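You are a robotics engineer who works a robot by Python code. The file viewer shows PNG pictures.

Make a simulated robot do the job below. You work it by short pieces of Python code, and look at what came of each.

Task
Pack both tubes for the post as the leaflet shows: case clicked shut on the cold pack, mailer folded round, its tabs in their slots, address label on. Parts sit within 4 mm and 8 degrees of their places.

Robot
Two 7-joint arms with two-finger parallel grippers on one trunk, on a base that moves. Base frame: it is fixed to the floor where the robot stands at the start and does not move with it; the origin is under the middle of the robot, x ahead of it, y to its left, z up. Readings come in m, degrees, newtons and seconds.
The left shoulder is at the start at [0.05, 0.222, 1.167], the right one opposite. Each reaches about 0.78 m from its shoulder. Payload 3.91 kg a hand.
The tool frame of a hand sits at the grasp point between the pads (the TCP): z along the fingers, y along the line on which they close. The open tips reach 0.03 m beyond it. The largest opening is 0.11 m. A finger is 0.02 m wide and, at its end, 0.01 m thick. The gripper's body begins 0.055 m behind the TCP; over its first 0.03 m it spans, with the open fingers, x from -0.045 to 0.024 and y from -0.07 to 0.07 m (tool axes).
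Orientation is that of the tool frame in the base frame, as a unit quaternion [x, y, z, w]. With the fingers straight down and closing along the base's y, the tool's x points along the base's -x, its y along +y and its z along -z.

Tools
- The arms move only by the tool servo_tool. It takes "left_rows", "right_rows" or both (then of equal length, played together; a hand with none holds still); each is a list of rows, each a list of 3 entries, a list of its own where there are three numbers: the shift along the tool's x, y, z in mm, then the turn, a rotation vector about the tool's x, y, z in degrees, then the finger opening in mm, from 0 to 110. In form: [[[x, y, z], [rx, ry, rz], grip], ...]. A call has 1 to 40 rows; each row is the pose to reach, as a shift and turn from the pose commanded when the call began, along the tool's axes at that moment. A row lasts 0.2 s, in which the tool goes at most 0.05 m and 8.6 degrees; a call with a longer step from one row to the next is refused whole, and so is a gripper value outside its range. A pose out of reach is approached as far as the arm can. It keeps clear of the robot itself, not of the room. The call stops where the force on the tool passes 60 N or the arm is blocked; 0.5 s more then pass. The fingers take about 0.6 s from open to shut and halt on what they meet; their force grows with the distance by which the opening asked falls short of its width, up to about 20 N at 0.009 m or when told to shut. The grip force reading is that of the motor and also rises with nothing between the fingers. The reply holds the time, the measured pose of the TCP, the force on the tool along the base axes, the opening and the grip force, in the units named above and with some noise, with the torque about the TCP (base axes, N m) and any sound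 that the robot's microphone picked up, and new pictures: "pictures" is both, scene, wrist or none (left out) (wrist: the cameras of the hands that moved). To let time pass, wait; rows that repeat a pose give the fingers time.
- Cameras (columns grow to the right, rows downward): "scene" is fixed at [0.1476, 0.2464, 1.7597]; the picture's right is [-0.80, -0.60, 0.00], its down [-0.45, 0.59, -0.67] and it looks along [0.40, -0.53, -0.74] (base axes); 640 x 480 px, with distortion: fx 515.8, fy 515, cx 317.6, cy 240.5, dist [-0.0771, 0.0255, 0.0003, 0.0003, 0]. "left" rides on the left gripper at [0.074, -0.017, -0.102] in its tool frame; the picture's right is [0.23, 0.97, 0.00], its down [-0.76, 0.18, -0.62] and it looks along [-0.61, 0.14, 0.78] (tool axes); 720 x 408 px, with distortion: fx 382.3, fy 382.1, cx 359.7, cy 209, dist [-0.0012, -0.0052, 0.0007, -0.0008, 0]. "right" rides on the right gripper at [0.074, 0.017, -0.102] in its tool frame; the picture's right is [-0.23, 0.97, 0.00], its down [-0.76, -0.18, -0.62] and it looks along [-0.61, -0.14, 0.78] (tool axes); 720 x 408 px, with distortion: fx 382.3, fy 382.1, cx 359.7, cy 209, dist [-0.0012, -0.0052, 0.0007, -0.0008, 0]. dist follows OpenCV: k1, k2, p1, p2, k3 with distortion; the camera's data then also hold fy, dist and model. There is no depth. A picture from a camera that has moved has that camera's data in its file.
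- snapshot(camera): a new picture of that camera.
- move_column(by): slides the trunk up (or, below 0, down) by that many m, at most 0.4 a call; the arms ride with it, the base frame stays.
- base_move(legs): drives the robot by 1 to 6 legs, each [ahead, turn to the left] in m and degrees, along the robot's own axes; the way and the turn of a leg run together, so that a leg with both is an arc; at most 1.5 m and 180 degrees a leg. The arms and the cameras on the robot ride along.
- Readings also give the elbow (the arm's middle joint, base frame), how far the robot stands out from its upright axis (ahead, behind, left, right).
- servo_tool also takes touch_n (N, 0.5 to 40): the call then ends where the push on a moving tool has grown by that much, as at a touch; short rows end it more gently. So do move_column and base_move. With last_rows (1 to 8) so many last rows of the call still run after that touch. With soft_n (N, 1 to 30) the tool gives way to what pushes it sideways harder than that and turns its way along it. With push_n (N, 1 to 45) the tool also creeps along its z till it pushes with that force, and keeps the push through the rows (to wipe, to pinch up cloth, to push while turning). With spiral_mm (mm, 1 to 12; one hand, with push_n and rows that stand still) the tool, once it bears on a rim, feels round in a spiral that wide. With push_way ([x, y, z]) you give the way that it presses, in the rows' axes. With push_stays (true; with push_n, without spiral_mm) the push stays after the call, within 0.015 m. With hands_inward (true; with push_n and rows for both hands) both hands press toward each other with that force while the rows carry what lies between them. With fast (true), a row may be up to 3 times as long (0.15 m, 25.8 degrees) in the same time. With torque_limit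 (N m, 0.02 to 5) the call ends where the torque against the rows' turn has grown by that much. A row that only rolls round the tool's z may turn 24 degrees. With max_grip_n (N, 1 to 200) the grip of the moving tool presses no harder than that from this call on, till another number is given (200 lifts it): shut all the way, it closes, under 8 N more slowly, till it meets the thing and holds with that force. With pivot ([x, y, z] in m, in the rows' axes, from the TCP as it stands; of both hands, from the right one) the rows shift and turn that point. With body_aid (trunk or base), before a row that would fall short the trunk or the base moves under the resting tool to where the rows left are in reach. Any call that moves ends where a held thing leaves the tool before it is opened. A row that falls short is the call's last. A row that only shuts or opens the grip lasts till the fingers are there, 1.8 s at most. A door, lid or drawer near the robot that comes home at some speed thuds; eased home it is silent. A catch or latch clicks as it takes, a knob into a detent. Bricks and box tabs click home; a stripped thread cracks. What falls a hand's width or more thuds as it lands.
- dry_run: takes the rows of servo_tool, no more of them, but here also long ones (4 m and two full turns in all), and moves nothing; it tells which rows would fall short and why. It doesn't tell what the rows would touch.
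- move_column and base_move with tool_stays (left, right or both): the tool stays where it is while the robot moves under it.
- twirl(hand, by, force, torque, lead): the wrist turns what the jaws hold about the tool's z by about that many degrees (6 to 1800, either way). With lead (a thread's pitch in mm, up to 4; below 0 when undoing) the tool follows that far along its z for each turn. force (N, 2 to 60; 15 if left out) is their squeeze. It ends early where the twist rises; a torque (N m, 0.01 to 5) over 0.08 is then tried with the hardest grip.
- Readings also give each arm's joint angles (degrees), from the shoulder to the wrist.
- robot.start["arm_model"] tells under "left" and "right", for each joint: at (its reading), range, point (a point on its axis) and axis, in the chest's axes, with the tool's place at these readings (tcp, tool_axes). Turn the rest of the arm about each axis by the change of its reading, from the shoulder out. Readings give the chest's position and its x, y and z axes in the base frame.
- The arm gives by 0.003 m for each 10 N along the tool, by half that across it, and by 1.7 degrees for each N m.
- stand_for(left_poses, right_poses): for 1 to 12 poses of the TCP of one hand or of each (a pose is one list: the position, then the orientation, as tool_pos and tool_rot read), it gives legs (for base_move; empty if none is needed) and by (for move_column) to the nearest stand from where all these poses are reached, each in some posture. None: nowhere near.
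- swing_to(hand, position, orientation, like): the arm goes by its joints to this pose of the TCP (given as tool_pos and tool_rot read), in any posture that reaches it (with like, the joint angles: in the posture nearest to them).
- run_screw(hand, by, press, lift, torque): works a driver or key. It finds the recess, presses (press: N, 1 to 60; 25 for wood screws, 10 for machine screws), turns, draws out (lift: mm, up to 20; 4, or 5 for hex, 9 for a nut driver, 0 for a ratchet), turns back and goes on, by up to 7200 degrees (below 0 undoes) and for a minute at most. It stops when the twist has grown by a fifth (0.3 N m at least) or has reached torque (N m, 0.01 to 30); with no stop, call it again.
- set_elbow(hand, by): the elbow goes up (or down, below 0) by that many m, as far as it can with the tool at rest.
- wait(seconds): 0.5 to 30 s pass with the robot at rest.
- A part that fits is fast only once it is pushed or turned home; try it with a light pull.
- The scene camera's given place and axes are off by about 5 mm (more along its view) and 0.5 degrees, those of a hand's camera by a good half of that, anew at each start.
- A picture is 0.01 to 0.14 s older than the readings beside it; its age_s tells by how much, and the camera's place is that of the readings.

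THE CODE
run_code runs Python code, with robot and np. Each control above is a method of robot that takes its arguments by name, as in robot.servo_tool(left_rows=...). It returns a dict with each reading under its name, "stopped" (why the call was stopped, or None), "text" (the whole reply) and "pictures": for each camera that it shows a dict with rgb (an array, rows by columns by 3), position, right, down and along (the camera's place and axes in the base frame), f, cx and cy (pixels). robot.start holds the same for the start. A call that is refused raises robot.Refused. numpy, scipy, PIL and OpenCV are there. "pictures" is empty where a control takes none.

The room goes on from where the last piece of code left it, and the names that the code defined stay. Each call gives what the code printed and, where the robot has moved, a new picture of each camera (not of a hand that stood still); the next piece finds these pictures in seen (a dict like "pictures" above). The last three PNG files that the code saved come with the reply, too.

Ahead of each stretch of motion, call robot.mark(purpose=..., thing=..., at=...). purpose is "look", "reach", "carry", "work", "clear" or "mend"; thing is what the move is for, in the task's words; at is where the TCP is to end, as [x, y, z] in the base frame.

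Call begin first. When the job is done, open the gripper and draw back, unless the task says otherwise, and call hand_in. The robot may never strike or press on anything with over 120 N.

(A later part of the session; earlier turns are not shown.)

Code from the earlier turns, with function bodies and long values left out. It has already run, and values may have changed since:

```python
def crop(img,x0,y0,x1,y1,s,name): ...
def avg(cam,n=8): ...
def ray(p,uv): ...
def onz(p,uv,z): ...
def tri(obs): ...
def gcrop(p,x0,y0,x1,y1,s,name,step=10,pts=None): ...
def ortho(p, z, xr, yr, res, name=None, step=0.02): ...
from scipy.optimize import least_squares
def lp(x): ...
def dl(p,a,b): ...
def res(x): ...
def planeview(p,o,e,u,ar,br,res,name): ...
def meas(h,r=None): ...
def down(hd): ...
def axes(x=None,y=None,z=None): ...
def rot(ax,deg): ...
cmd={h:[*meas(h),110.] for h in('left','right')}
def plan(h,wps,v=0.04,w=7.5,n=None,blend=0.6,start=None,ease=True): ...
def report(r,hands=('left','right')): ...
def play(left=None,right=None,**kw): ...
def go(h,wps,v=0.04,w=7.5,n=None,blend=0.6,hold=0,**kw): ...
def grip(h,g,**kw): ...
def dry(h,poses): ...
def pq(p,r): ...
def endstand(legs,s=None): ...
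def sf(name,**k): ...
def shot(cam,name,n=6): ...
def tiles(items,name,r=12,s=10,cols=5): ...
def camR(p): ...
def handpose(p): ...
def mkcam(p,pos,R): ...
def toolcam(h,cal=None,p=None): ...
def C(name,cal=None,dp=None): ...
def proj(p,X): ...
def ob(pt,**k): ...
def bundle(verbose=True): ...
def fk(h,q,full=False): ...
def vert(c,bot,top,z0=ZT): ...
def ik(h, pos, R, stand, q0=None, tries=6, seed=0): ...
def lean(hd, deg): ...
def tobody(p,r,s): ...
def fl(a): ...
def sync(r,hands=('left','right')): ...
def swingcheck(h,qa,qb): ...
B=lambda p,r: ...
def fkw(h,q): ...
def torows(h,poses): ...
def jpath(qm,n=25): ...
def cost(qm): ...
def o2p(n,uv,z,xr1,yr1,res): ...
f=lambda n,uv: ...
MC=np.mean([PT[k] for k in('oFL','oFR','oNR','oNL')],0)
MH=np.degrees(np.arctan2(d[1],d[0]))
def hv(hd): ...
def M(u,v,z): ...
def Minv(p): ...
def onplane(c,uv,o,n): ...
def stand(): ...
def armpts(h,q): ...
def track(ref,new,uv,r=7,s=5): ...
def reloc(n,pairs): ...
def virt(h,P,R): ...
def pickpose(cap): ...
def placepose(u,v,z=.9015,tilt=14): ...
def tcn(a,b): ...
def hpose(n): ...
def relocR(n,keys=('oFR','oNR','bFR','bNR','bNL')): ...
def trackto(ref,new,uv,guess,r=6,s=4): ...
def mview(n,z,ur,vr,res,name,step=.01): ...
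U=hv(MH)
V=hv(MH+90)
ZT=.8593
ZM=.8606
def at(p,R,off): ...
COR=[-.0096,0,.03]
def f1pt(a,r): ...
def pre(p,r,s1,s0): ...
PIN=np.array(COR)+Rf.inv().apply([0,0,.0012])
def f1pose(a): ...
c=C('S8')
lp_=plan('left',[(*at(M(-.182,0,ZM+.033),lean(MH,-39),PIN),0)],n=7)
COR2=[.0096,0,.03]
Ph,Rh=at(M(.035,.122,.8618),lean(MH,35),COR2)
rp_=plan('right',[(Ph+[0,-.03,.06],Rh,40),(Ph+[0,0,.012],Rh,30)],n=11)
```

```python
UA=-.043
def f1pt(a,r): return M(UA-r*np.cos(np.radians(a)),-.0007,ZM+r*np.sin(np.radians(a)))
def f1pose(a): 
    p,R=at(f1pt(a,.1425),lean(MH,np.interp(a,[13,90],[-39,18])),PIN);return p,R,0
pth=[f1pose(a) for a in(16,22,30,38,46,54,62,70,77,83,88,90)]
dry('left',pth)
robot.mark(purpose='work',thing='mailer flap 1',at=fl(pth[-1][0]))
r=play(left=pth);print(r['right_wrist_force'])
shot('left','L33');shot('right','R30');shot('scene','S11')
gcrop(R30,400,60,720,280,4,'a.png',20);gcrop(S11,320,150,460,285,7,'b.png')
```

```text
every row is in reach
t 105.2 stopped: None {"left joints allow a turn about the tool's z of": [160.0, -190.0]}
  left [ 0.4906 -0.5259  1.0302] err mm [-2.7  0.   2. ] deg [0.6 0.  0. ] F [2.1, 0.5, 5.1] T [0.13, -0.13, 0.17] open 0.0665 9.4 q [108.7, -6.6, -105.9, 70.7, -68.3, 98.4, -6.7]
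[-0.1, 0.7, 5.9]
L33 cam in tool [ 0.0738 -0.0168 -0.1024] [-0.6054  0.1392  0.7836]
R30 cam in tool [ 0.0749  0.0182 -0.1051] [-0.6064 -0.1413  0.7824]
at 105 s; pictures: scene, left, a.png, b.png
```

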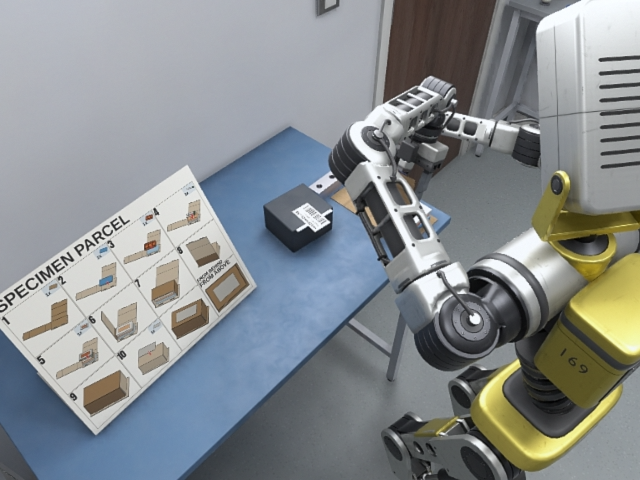

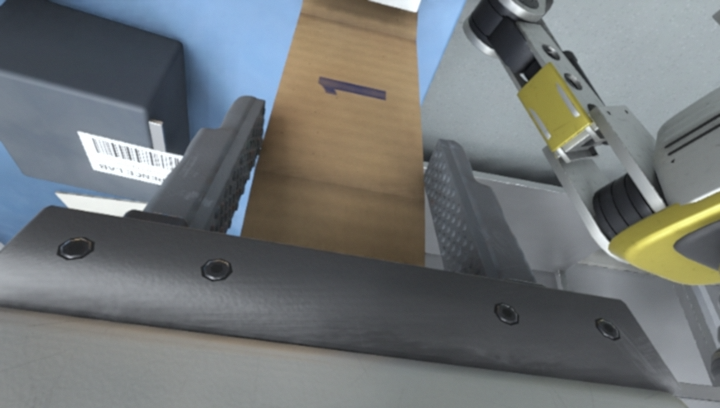

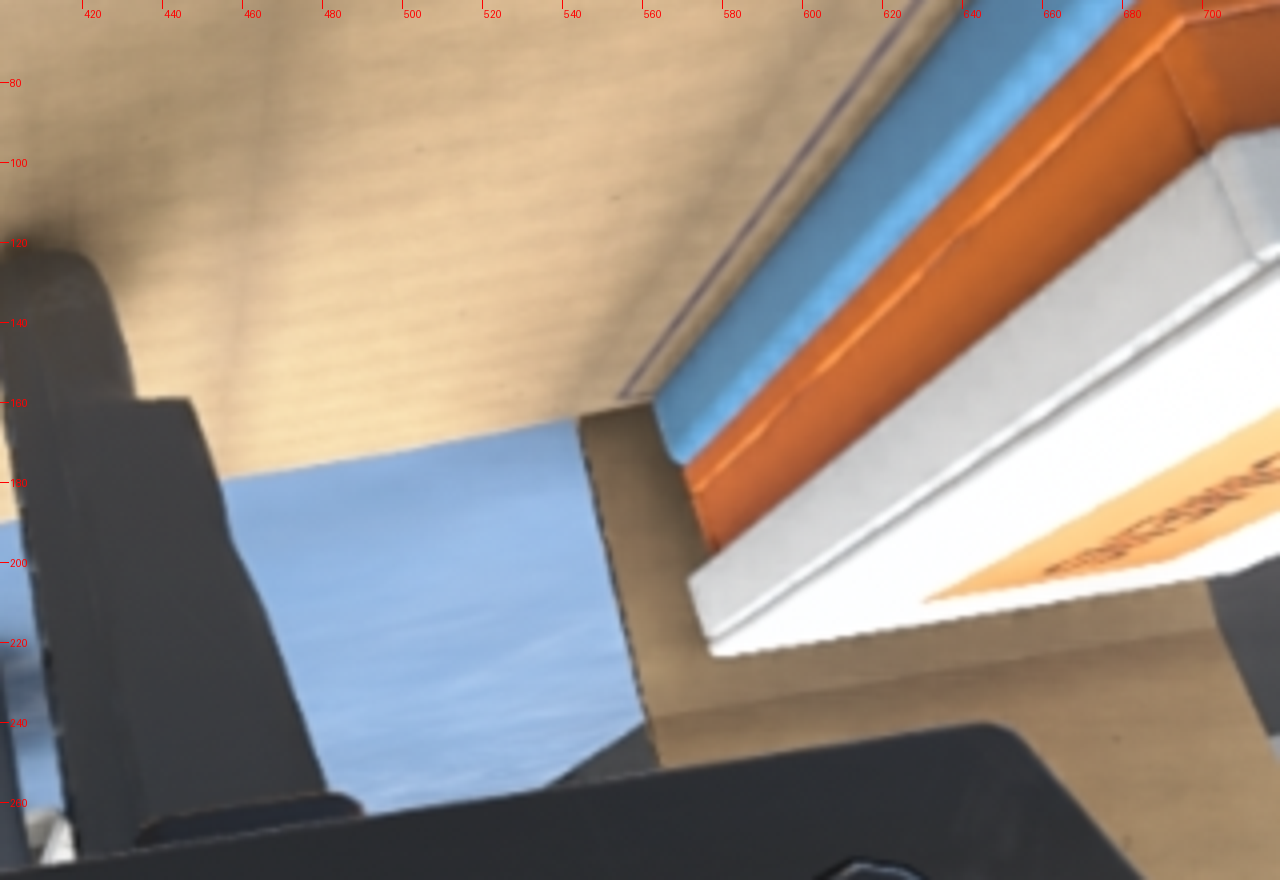

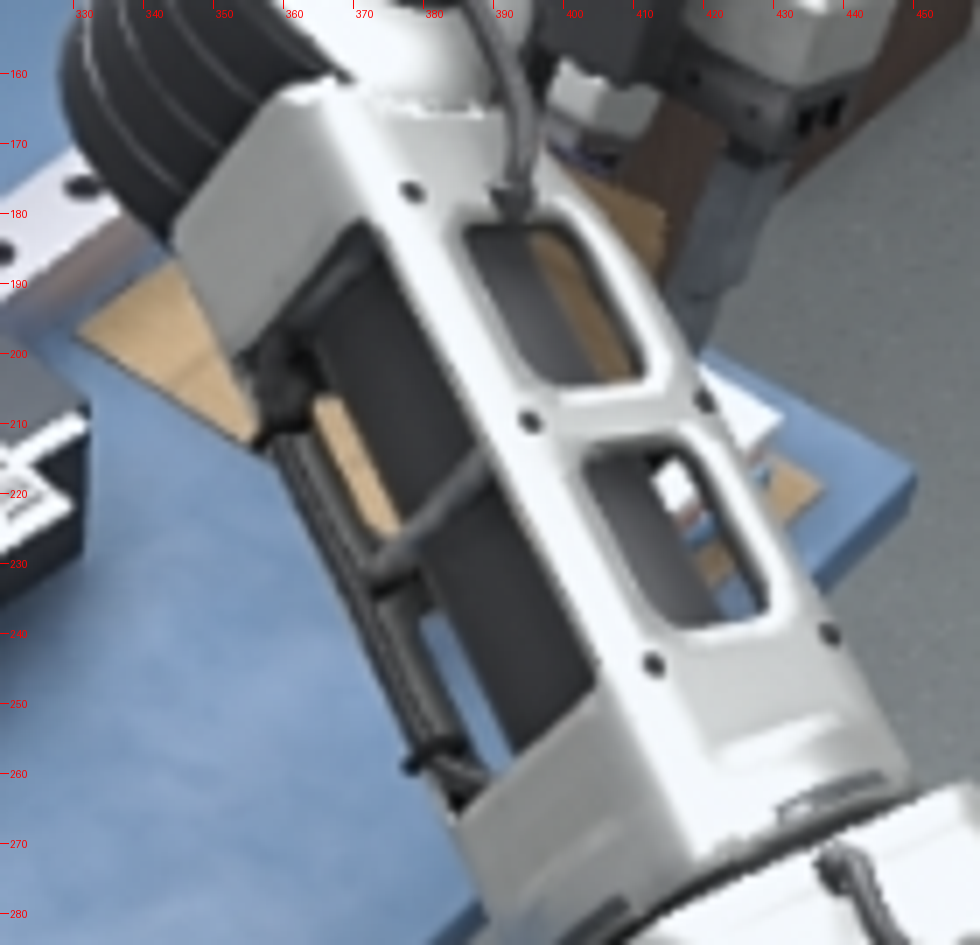

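```python
def edgefit(n,far,near,w=.0668,vc=None):
    # a line along v seen by both its ends: its u, v-middle and z
    c=C(n);s=least_squares(lambda x:np.r_[(proj(c,[M(x[0],x[1]+w/2,x[2]),M(x[0],x[1]-w/2,x[2])])-[far,near]).ravel(),[] if vc is None else [(x[1]-vc)/.0005]],[-.04,0,.92]);return s.x.round(4),np.abs(s.fun).max().round(1)
print('B',edgefit('R30',(561.5,238.3),(703,217)),edgefit('R30',(561.5,238.3),(703,217),vc=-.002),Minv(onz(C('R30'),[(544.5,164),(554.5,158.7)],.8618)))
robot.mark(purpose='clear',thing='mailer flap 1',at=fl(cmd['left'][0]))
P0,R0_=cmd['left'][:2]
play(left=[(P0+[0,0,.001],R0_,0),(P0+[0,0,.001],R0_,84),(P0+[0,0,.001],R0_,84)])
shot('left','L34');shot('right','R31');shot('scene','S12')
gcrop(R31,400,60,720,280,4,'a.png',20)
```

```text
B (array([-0.0448, -0.0023,  0.903 ]), np.float64(0.2)) (array([-0.0444, -0.0021,  0.9031]), np.float64(0.2)) [[-0.0441  0.0293  0.8618]
 [-0.0384  0.0257  0.8618]]
t 106.1 stopped: None {'left_mean force': [-0.16, -0.31, -0.23], 'right_mean force': [0.0, 0.7, 6.77], "left joints allow a turn about the tool's z of": [160.0, -190.0]}
  left [ 0.4913 -0.5268  1.0279] err mm [-2.  -0.9 -1.3] deg [0.3 0.3 0.2] F [0.8, 0.2, -0.1] T [0.0, -0.04, -0.02] open 0.0844 0.0 q [108.4, -6.4, -106.0, 70.8, -68.3, 98.0, -6.7]
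L34 cam in tool [ 0.074  -0.0169 -0.1029] [-0.6067  0.1392  0.7826]
R31 cam in tool [ 0.0749  0.0184 -0.105 ] [-0.6066 -0.1428  0.7821]
at 106 s; pictures: scene, left, a.png
```

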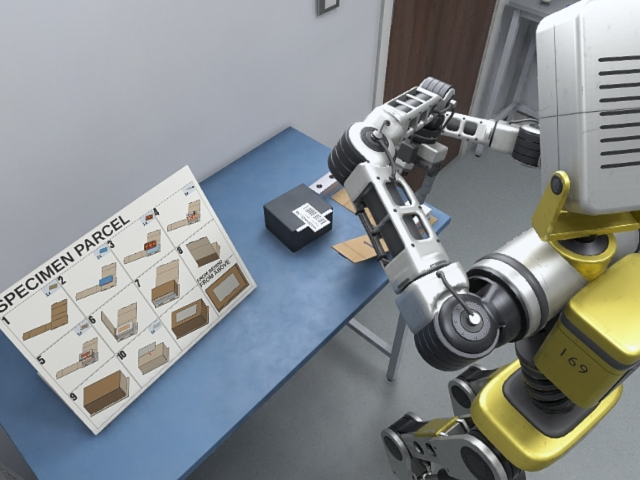

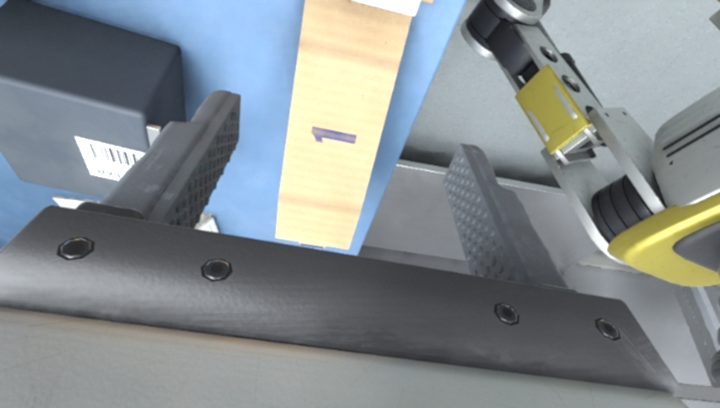

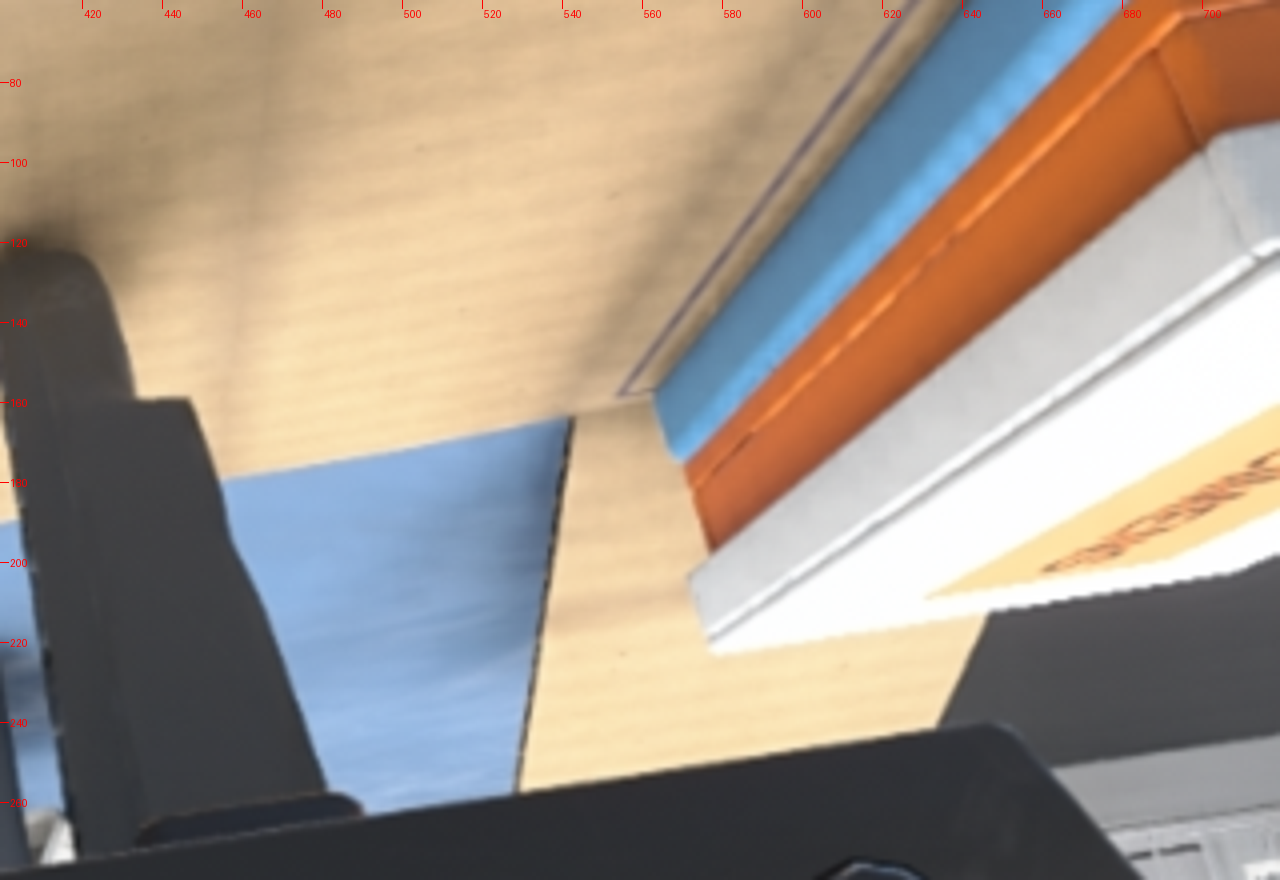

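```python
tiles([(L34,q) for q in[(274.5,238),(349,249),(351,0),(416,15),(434,2)]],'a.png')
e=edgefit('L34',(274.5,238),(349,249),.0633);print(e,np.degrees(np.arctan2(e[0][2]-ZM,UA-e[0][0])),np.hypot(e[0][2]-ZM,UA-e[0][0]))
X,e=tri([(C('L34'),(349,249)),(C('S12'),(353,262.5))]);print(Minv(X),e)
X,e=tri([(C('L34'),(274.5,238)),(C('S12'),(331,247.5))]);print(Minv(X),e)
print(Minv(onz(C('L34'),[(416,15)],.8978)),Minv(onz(C('L34'),[(434,2)],.8618)))
gcrop(S12,320,190,450,290,7,'b.png')
print('table edge',Minv(onz(C('R2'),[(322,229),(480,3),(130,98)],ZT)),Minv(onz(C('S10'),[(451.5,217.5),(291,126.5)],ZT)))
```

```text
(array([-0.2119, -0.0037,  0.9544]), np.float64(0.5)) 29.045962636242905 0.19319847307885224
[-0.2187 -0.0356  0.9508] [array([-1. ,  0.2]), array([0.4, 0.2])]
[-0.2199  0.027   0.9499] [array([ 1.9, -0.6]), array([-0.6, -0.5])]
[[-0.0323 -0.0321  0.8978]] [[-0.0404 -0.0477  0.8618]]
table edge [[ 0.1225 -0.0605  0.8593]
 [ 0.1025  0.2784  0.8593]
 [-0.2217 -0.0638  0.8593]] [[ 0.1141 -0.0663  0.8593]
 [ 0.0973  0.4827  0.8593]]
at 106 s; pictures: a.png, b.png
```

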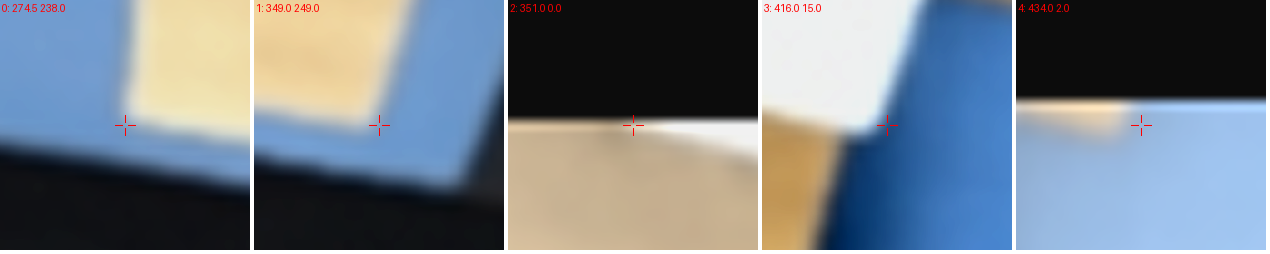

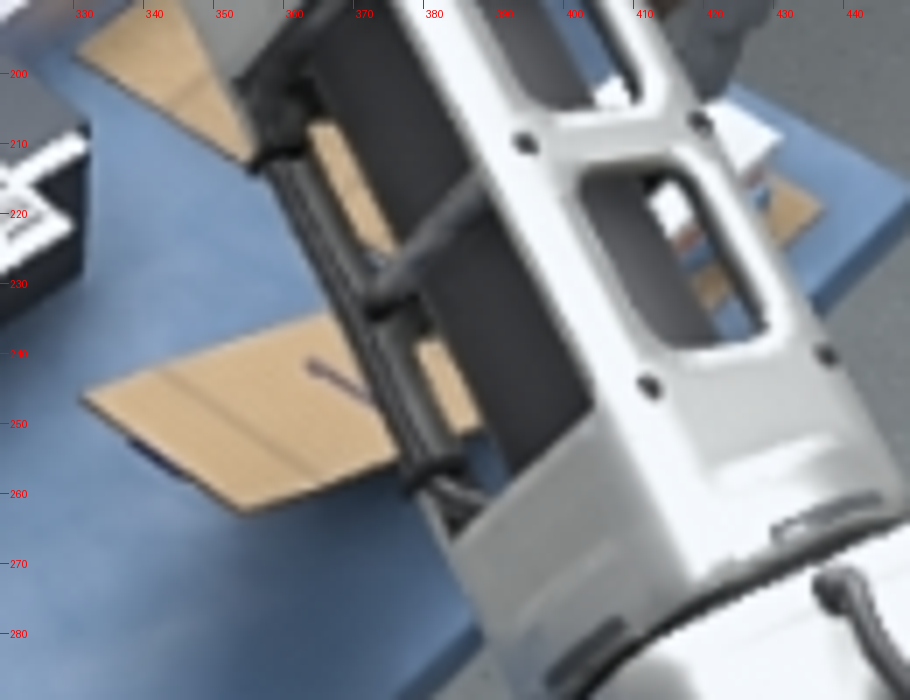

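```python
MC0,MH0=MC.copy(),MH
MC=MC+.0158*U-.002*V;MH=MH+.5;U=hv(MH);V=hv(MH+90)
def ang(a): return np.array([-np.cos(np.radians(a)),np.sin(np.radians(a))])
def cpt(wall,top):
    q=np.array([-.0585,.8618])+.0415*ang(wall)+.1160*ang(top)+.0012*ang(top-90);return M(q[0],-.0003,q[1])
PC=np.array([.001,0,.019])
Pg,Rg=at(cpt(27,27),lean(MH,-68),PC)
wps=[(*at(M(-.0585+.165*ang(a)[0],-.0003,.8618+.165*ang(a)[1]),lean(MH,l),PC),86) for a,l in[(72,-12),(54,-42),(38,-64)]]+[(Pg,Rg,84,1.5)]
pth=plan('left',wps);dry('left',pth)
print(ik('left',Pg,Rg,stand(),[70,60,-95,115,-65,30,-57]))
robot.mark(purpose='reach',thing='mailer flap 1',at=fl(Pg))
r=play(left=pth);print(r['left_elbow'])
shot('left','L35');shot('scene','S13')
gcrop(L35,160,0,560,300,3,'a.png',20,proj(C('L35'),[cpt(27,27)+s*.0335*V for s in(-1,1)]));gcrop(S13,300,190,450,310,7,'b.png')
```

```text
every row is in reach
(np.float64(0.0), array([ 59.,  70., -85., 115., -34.,  30., -87.]))
t 109.4 stopped: None {"left joints allow a turn about the tool's z of": [100.0, -310.0]}
  left [ 0.5115 -0.3508  0.9376] err mm [-1.5  0.4 -0.8] deg [ 0.1 -0.2  0.1] F [-0.2, 0.3, 0.0] T [-0.04, 0.01, 0.01] open 0.0844 0.1 q [55.1, 69.9, -81.5, 114.7, -36.8, 30.1, -85.6]
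[0.401, 0.0623, 1.1012]
L35 cam in tool [ 0.0739 -0.0172 -0.1014] [-0.6073  0.1428  0.7816]
at 109 s; pictures: scene, left, a.png, b.png
```

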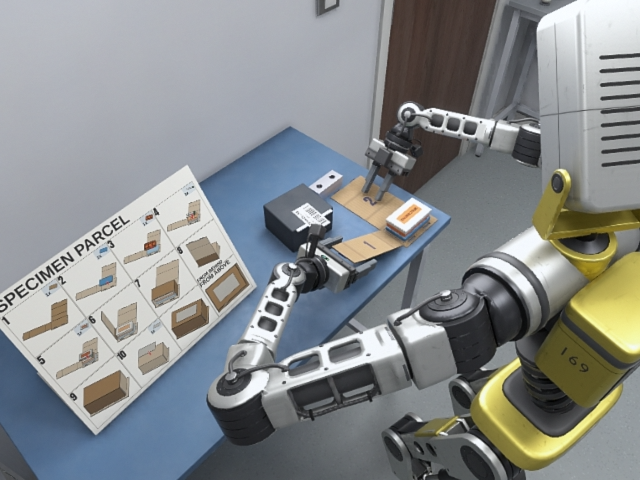

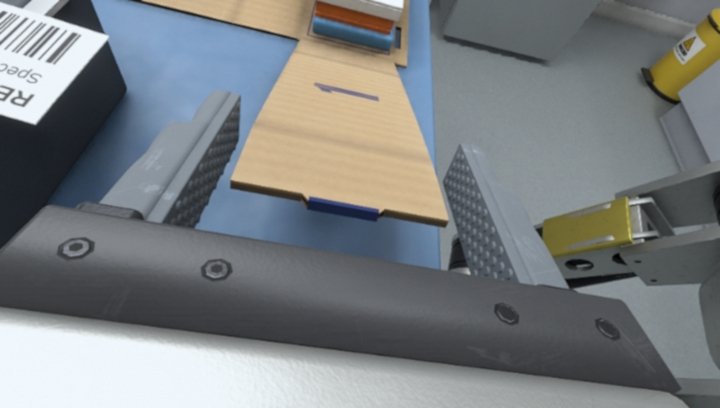

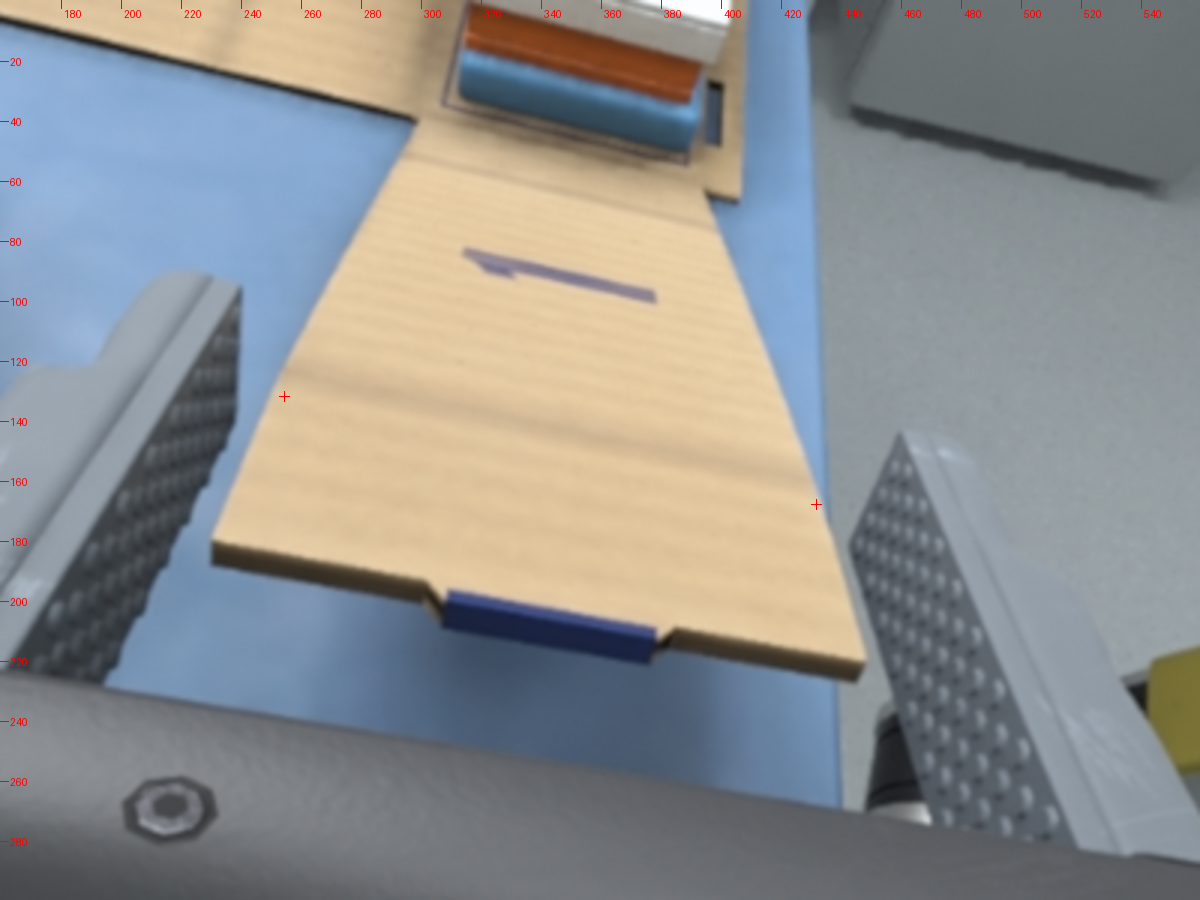

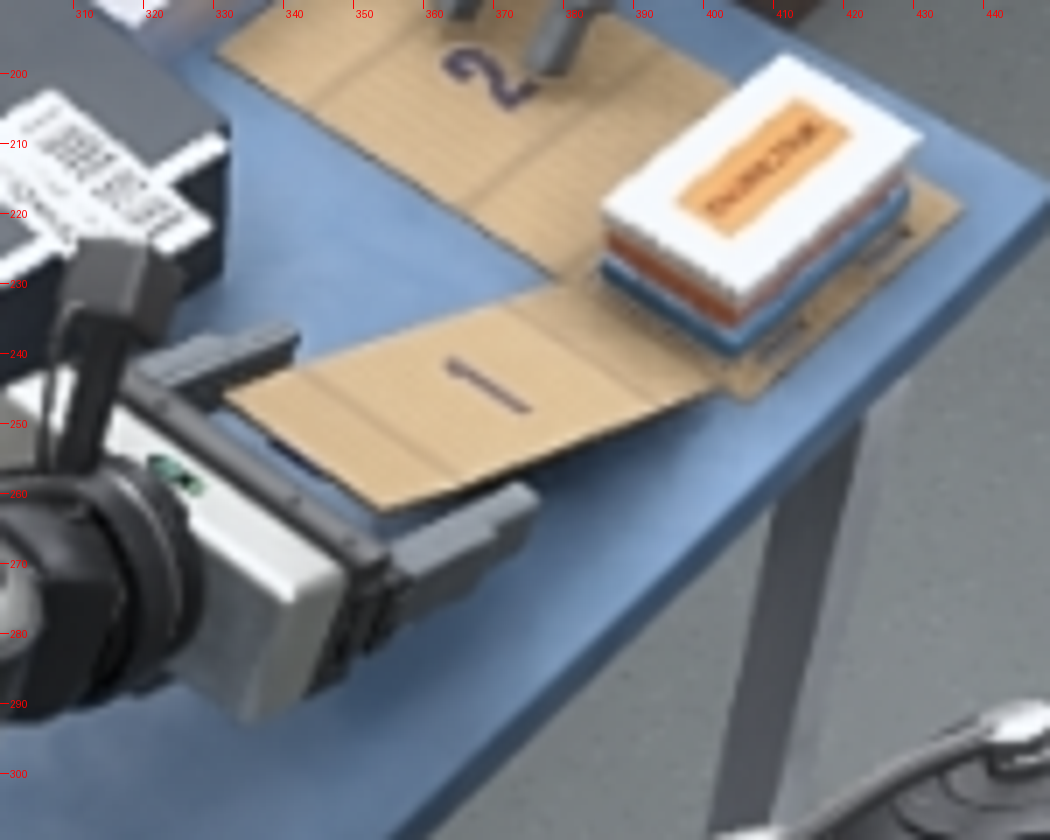

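```python
e=edgefit('L35',(254,122.5),(429,159.5));e2=edgefit('L35',(230.3,179.5),(448,220),.0633);P,R=hpose('L35')
print(e,e2,R.inv().apply(M(*e[0])-P),R.inv().apply(M(*e2[0])-P),Minv(onz(C('L35'),[(307.5,34.5),(388.7,54),(406.5,65.5)],.8618)))
P0,R0_=cmd['left'][:2]
play(left=[(P0,R0_,0),(P0,R0_,0)],max_grip_n=7)
PC=np.array([.0028,0,.019])
seq=[(29,30,-65),(32,36,-59),(37,43,-52),(43,51,-45),(49,59,-38),(55,67,-31),(61,75,-24),(67,83,-17),(72,90,-11),(76,97,-7),(79,104,-5),(81,110,-5),(82,114,-5)]
pth=[(*at(cpt(w,t),lean(MH,l),PC),0) for w,t,l in seq];dry('left',pth)
robot.mark(purpose='work',thing='mailer flap 1',at=fl(at(cpt(90,175),lean(MH,-20),PC)[0]))
r=play(left=pth);print(r['right_wrist_force'])
shot('left','L36');shot('right','R32');shot('scene','S14')
gcrop(R32,400,60,720,280,4,'a.png',20);gcrop(S14,330,150,470,285,7,'b.png')
```

```text
(array([-0.1958,  0.0008,  0.9326]), np.float64(0.3)) (array([-0.2322,  0.0005,  0.9511]), np.float64(0.1)) [ 0.0039 -0.0027  0.0217] [ 0.0073 -0.0025 -0.019 ] [[-0.0487  0.0303  0.8618]
 [-0.0482 -0.0298  0.8618]
 [-0.0559 -0.0437  0.8618]]
t 111.1 stopped: None {'left_mean force': [0.49, -0.03, 0.27], 'right_mean force': [-0.46, 0.69, 6.71], "left joints allow a turn about the tool's z of": [100.0, -310.0]}
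  left [ 0.5112 -0.3508  0.9395] err mm [-1.8  0.4  1.1] deg [ 0.1  0.3 -0.1] F [1.1, -0.5, -0.3] T [0.05, -0.04, -0.1] open 0.067 5.1 q [55.1, 69.8, -81.4, 114.6, -36.6, 30.5, -85.4]
every row is in reach
t 114.0 stopped: None {"left joints allow a turn about the tool's z of": [170.0, -210.0]}
  left [ 0.4881 -0.5459  1.0291] err mm [-1.  -1.5  1.1] deg [ 0.4 -0.7 -0.1] F [2.7, -0.5, 2.7] T [-0.02, -0.05, -0.09] open 0.0671 6.1 q [107.9, 5.7, -101.7, 85.7, -71.9, 77.4, -1.9]
[-0.5, 0.6, 6.5]
L36 cam in tool [ 0.0716 -0.0164 -0.1023] [-0.6058  0.1417  0.7829]
R32 cam in tool [ 0.075   0.0184 -0.1049] [-0.6069 -0.1421  0.782 ]
at 114 s; pictures: scene, left, a.png, b.png
```

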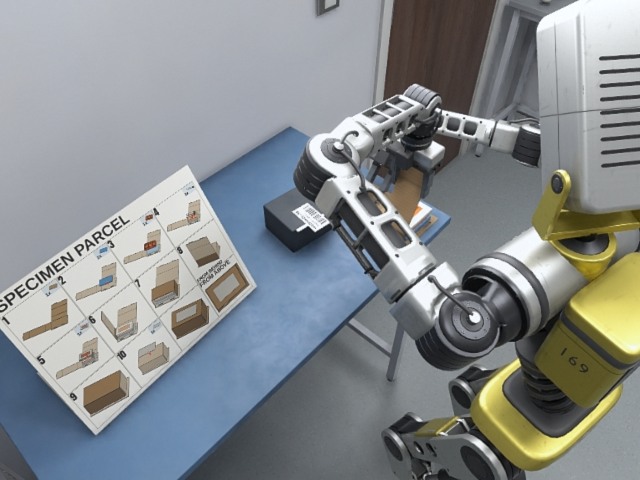

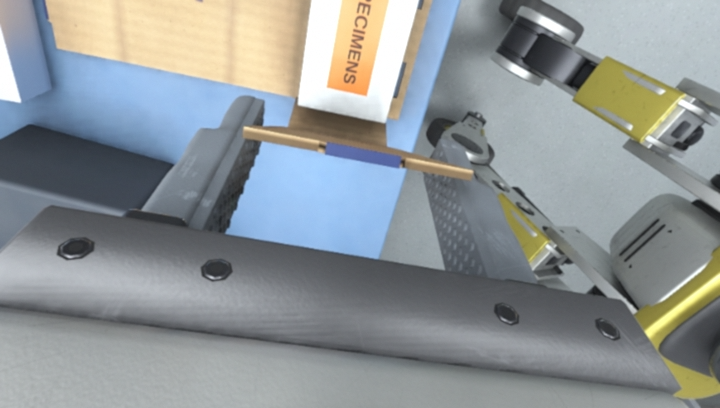

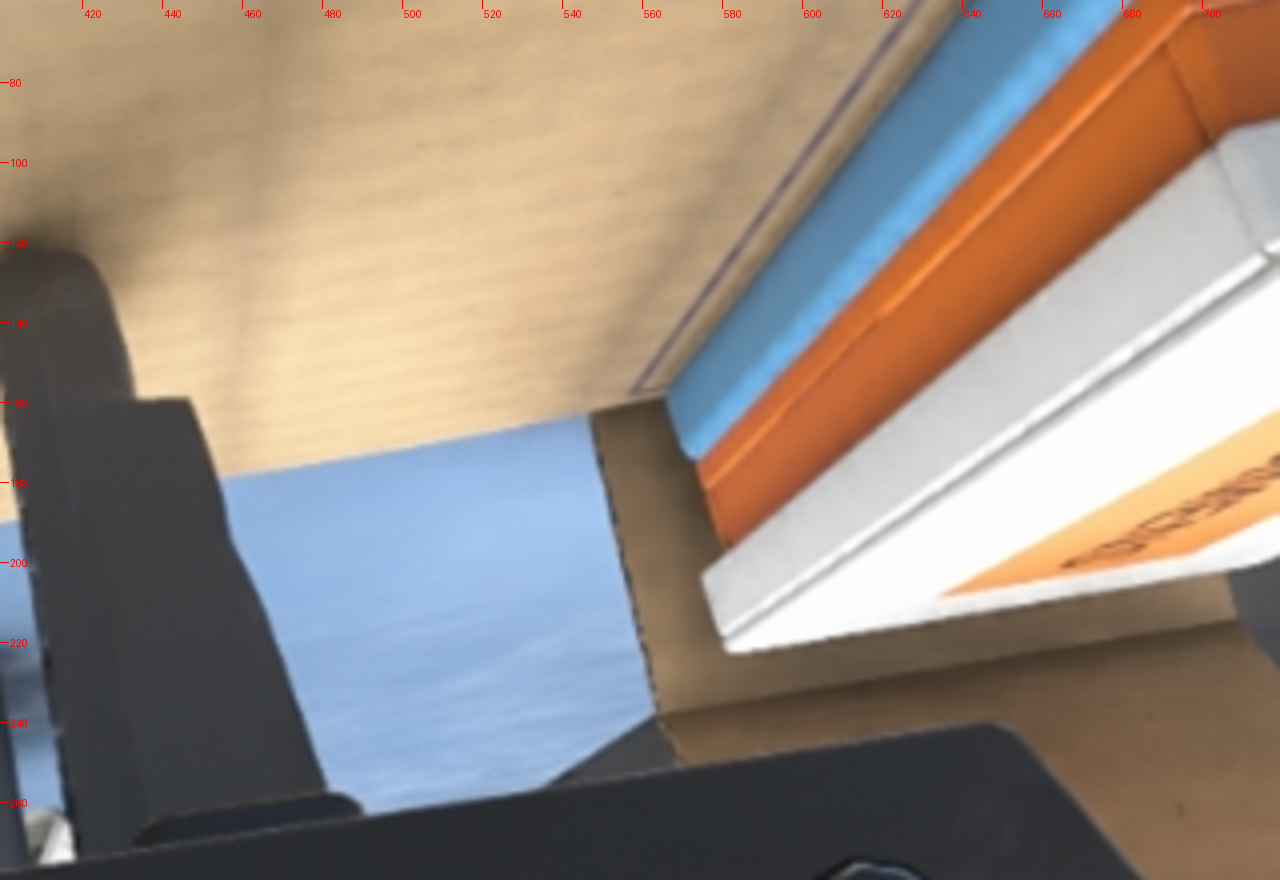

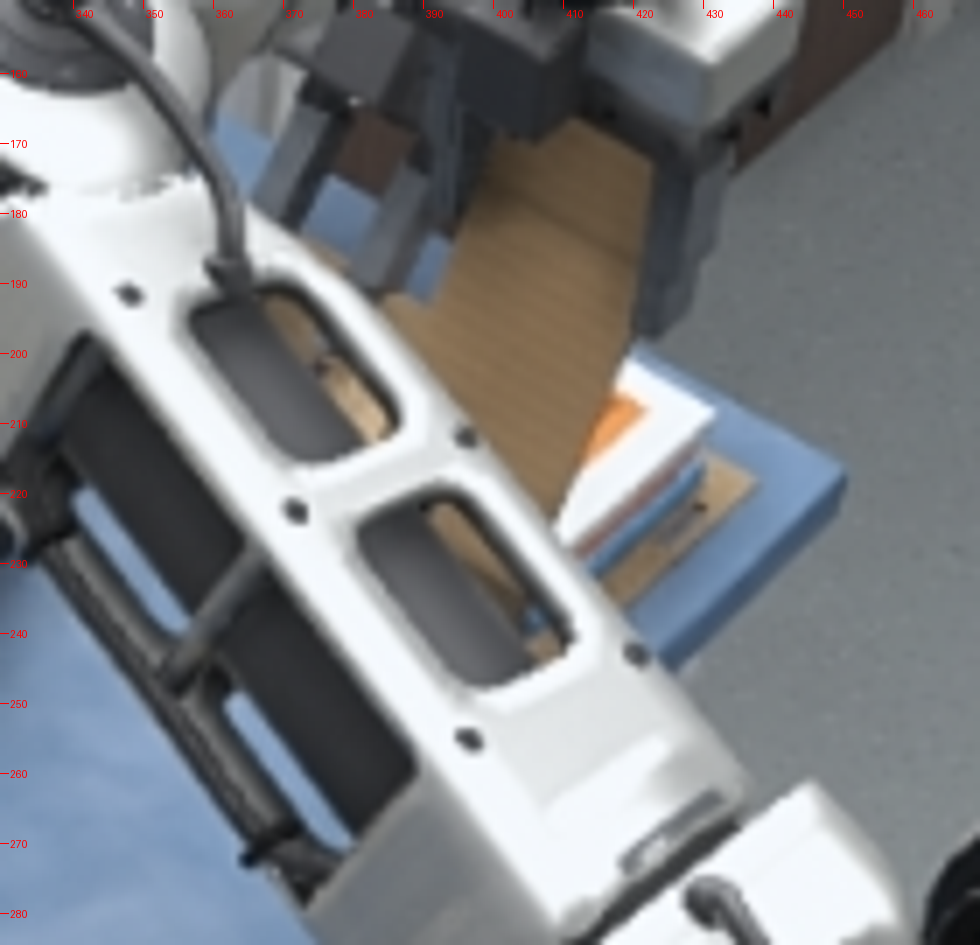

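```python
eB=edgefit('R32',(564,237.7),(708.5,214));print('B',eB,'A,oFL',Minv(onz(C('R32'),[(547.5,162.3),(557.5,157.3)],.8618)),'lid FL',Minv(onz(C('R32'),[(580.7,222.7)],.8978)))
eE=edgefit('L36',(244,131),(473,175),.0633);P,R=hpose('L36');print('end',eE,R.inv().apply(M(*eE[0])-P))
print('lid L',edgefit('L36',(298,104),(386.5,123.5),.0588),Minv(onz(C('L36'),[(298,104),(386.5,123.5)],.8978)),'bNL',Minv(onz(C('L36'),[(401,119),(56,49)],.8618)))
print('B from L',Minv(onz(C('L36'),[(295,105),(386,124)],.9033)))
Bp=eB[0][[0,2]];Ep=eE[0][[0,2]];print(np.linalg.norm(Ep-Bp),np.degrees(np.arctan2((Ep-Bp)[1],-(Ep-Bp)[0])))
Cp=Ep+(Bp-Ep)/np.linalg.norm(Ep-Bp)*.0405;print('C',Cp,R.inv().apply(M(Cp[0],0,Cp[1])-P),'cmd C',Minv(cpt(82,114)))
```

```text
B (array([-0.0566, -0.0001,  0.9031]), np.float64(0.6)) A,oFL [[-0.0578  0.0303  0.8618]
 [-0.0527  0.0266  0.8618]] lid FL [[-0.0532  0.0249  0.8978]]
end (array([-0.0021, -0.0015,  1.0465]), np.float64(2.0)) [ 0.0216 -0.0002 -0.0159]
lid L (array([-0.0458, -0.0014,  0.8993]), np.float64(0.1)) [[-0.0464  0.0281  0.8978]
 [-0.0463 -0.031   0.8978]] bNL [[-0.0534 -0.0471  0.8618]
 [-0.0584  0.1964  0.8618]]
B from L [[-0.0455  0.0295  0.9033]
 [-0.0447 -0.0299  0.9033]]
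0.15340733359262845 110.80958405540053
C [-0.0165  1.0086] [ 0.0043 -0.0012  0.0208] cmd C [-0.0182 -0.0003  1.0094]
at 114 s; pictures: none, as the robot has not moved
```

```python
tiles([(L36,(293,118)),(L36,(386,138)),(L36,(244,131)),(L36,(473,175))],'a.png',r=25,s=10,cols=2)
for a,b in[((298,104),(580.7,222.7))]:
    X,e=tri([(C('L36'),a),(C('R32'),b)]);print(Minv(X),e)
for u in(-.054,-.06,-.065):print(u,proj(C('L36'),[M(u,.032,.9033),M(u,-.035,.9033)]).round(1).tolist())
```

```text
[-0.0459  0.0279  0.8991] [array([ 0.2, -0.1]), array([-0.3,  0.1])]
-0.054 [[289.2, 116.7], [389.7, 138.6]]
-0.06 [[288.0, 125.4], [387.3, 146.7]]
-0.065 [[287.1, 132.4], [385.3, 153.2]]
at 114 s; pictures: a.png
```

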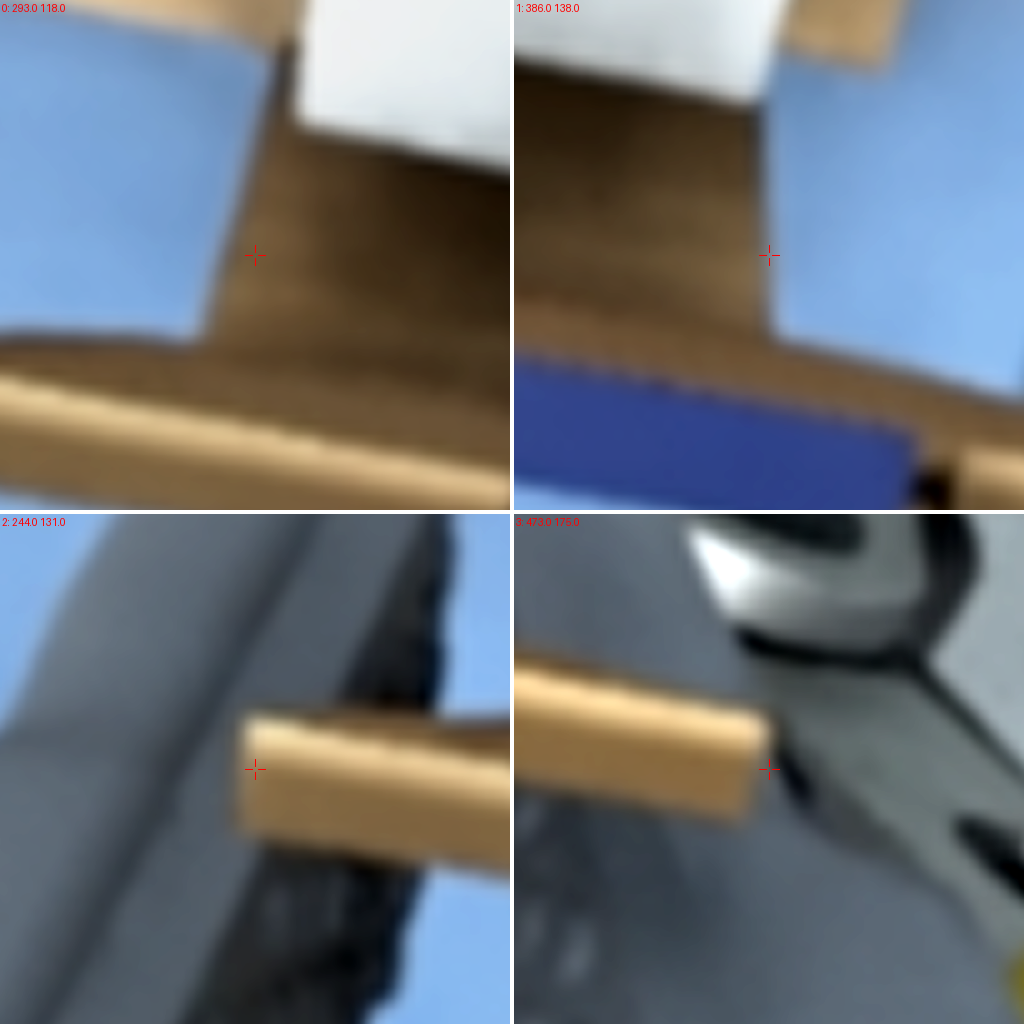

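```python
Cc=cmd['left'][0]+cmd['left'][1].apply(PC)
MC=MC+.0043*U-.0012*V;MH=MH+1.0;U=hv(MH);V=hv(MH+90)
c=Minv(Cc);LT=np.linalg.norm(c[[0,2]]-(np.array([-.0585,.8618])+.0415*ang(81.5)));print(c,LT)
def cpt(wall,top):
    q=np.array([-.0585,.8618])+.0415*ang(wall)+.1148*ang(top)+.0012*ang(top-90)*-1;return M(q[0],.0008,q[1])
seq=[(82,116,-6),(83,123,-8),(84,131,-10),(85,139,-12),(85,147,-14),(86,155,-17),(86,162,-20),(87,168,-22),(87,172,-24),(87,174,-25)]
pth=[(*at(cpt(w,t),lean(MH,l),PC),0) for w,t,l in seq];print(Minv(cpt(81.5,112)),Minv(cpt(87,174)))
t=robot.dry_run(left_rows=torows('left',pth))['text'];print(t)
if 'every' in t:
    r=play(left=pth);print(r['right_wrist_force'])
    shot('left','L37');shot('right','R33');shot('scene','S15')
    gcrop(R33,400,0,720,280,3.5,'a.png',20);gcrop(S15,330,150,470,285,7,'b.png')
```

```text
[-0.0225  0.0013  1.0094] 0.11455286253759443
[-0.0205  0.0008  1.0088] [0.0536 0.0008 0.914 ]
every row is in reach
t 116.3 stopped: None {"left joints allow a turn about the tool's z of": [170.0, -170.0]}
  left [ 0.4806 -0.613   0.9292] err mm [-0.5  0.9 -0.9] deg [ 0.6 -0.7  0.1] F [4.2, -0.7, 0.4] T [0.05, -0.22, -0.03] open 0.0671 5.6 q [93.0, 3.6, -105.6, 83.9, -86.7, 50.8, 2.1]
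[-2.3, -0.9, 6.8]
L37 cam in tool [ 0.0744 -0.0177 -0.103 ] [-0.608   0.1415  0.7811]
R33 cam in tool [ 0.0725  0.0179 -0.103 ] [-0.6058 -0.1405  0.7831]
at 116 s; pictures: scene, left, a.png, b.png
```

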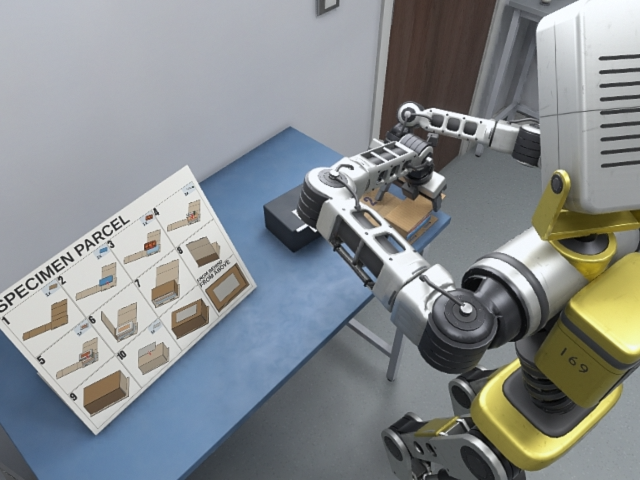

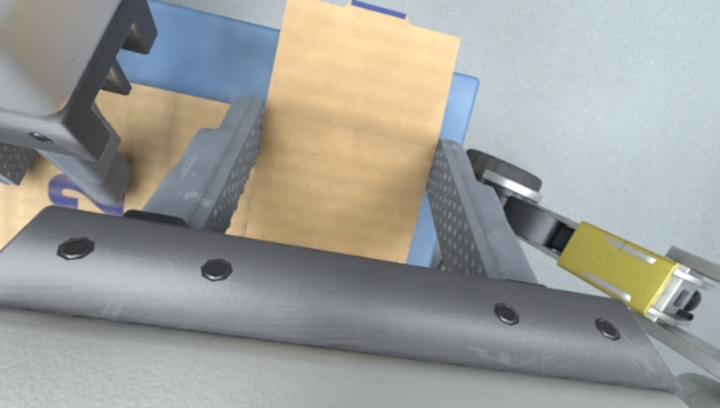

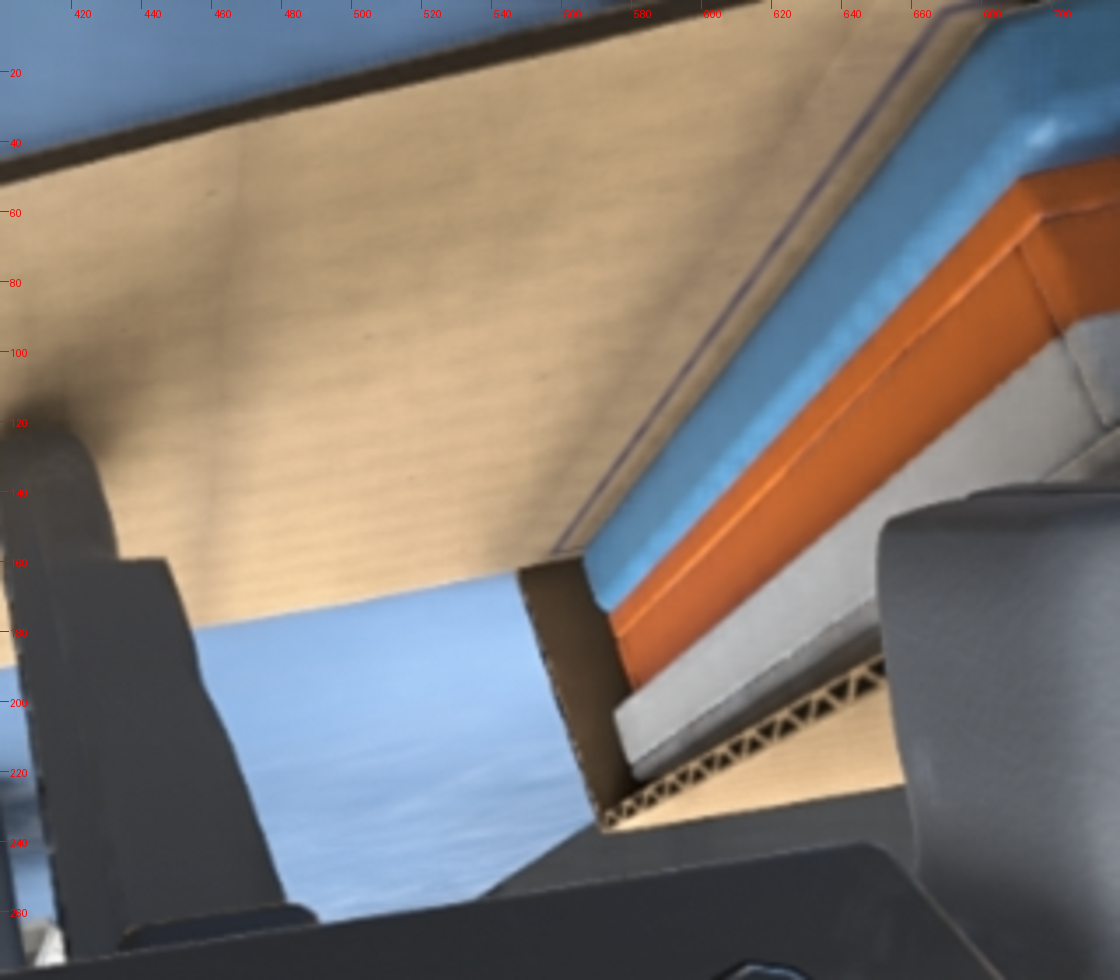

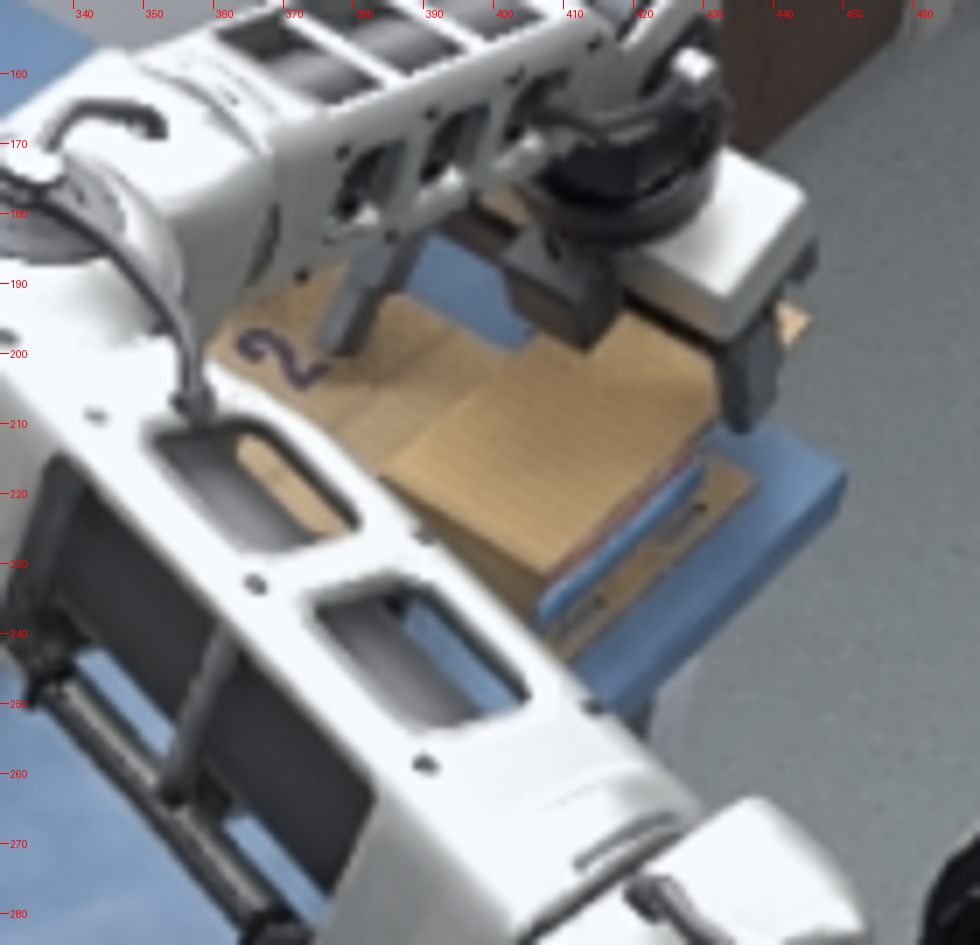

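```python
eE=edgefit('L37',(287,-5),(459.5,39),.0633);print('end',eE)
P0,R0_=cmd['right'][:2]
Cn=np.array([.055,.9135])
def pusher(Cq,th,lean_,rl=None,ru=None,gap=.0014):
    # th: end panel's angle below level; contact by the lower (rl) or upper (ru) tip corner
    t=np.radians(th);d=np.array([np.cos(t),-np.sin(t)]);n=np.array([np.sin(t),np.cos(t)]);q=Cq+d*(rl or ru)+n*gap
    return at(M(q[0],0,q[1]),lean(MH,lean_),COR2 if rl else COR)
Pe,Re=pusher(Cn,-6,52,rl=.032,gap=.012)
pth=plan('right',[(P0+.02*U+[0,0,.025],lean(MH,40),34),(P0+.085*U-.01*V+[0,0,.045],lean(MH,52),36),(Pe+.03*U+.02*V+[0,0,.005],Re,36),(Pe,Re,36,1.5)],v=.035)
t=robot.dry_run(right_rows=torows('right',pth))['text'];print(t)
if 'every' in t:
    robot.mark(purpose='reach',thing='end of mailer flap 1',at=fl(Pe))
    r=play(right=pth);print(r['left_wrist_force'],r['left_wrist_torque'])
    shot('left','L38');shot('right','R34');shot('scene','S16')
    gcrop(R34,200,0,560,290,3.5,'a.png',20);gcrop(S16,330,150,470,285,7,'b.png')
```

```text
end (array([0.0992, 0.0009, 0.9084]), np.float64(0.4))
every row is in reach
t 118.6 stopped: None {"right joints allow a turn about the tool's z of": [70.0, -280.0]}
  right [ 0.474  -0.6745  0.9547] err mm [ 0.1 -0.8 -0.1] deg [ 0.1 -0.  -0.2] F [0.5, 0.3, -0.7] T [0.01, 0.01, 0.01] open 0.0343 0.0 q [56.1, 52.5, -57.8, 86.3, -59.5, 79.4, 101.8]
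[0.2, -0.7, 0.4] [0.02, -0.16, -0.02]
L38 cam in tool [ 0.0739 -0.0168 -0.1033] [-0.6071  0.1394  0.7824]
R34 cam in tool [ 0.0752  0.0192 -0.1024] [-0.6066 -0.1412  0.7823]
at 119 s; pictures: scene, right, a.png, b.png
```

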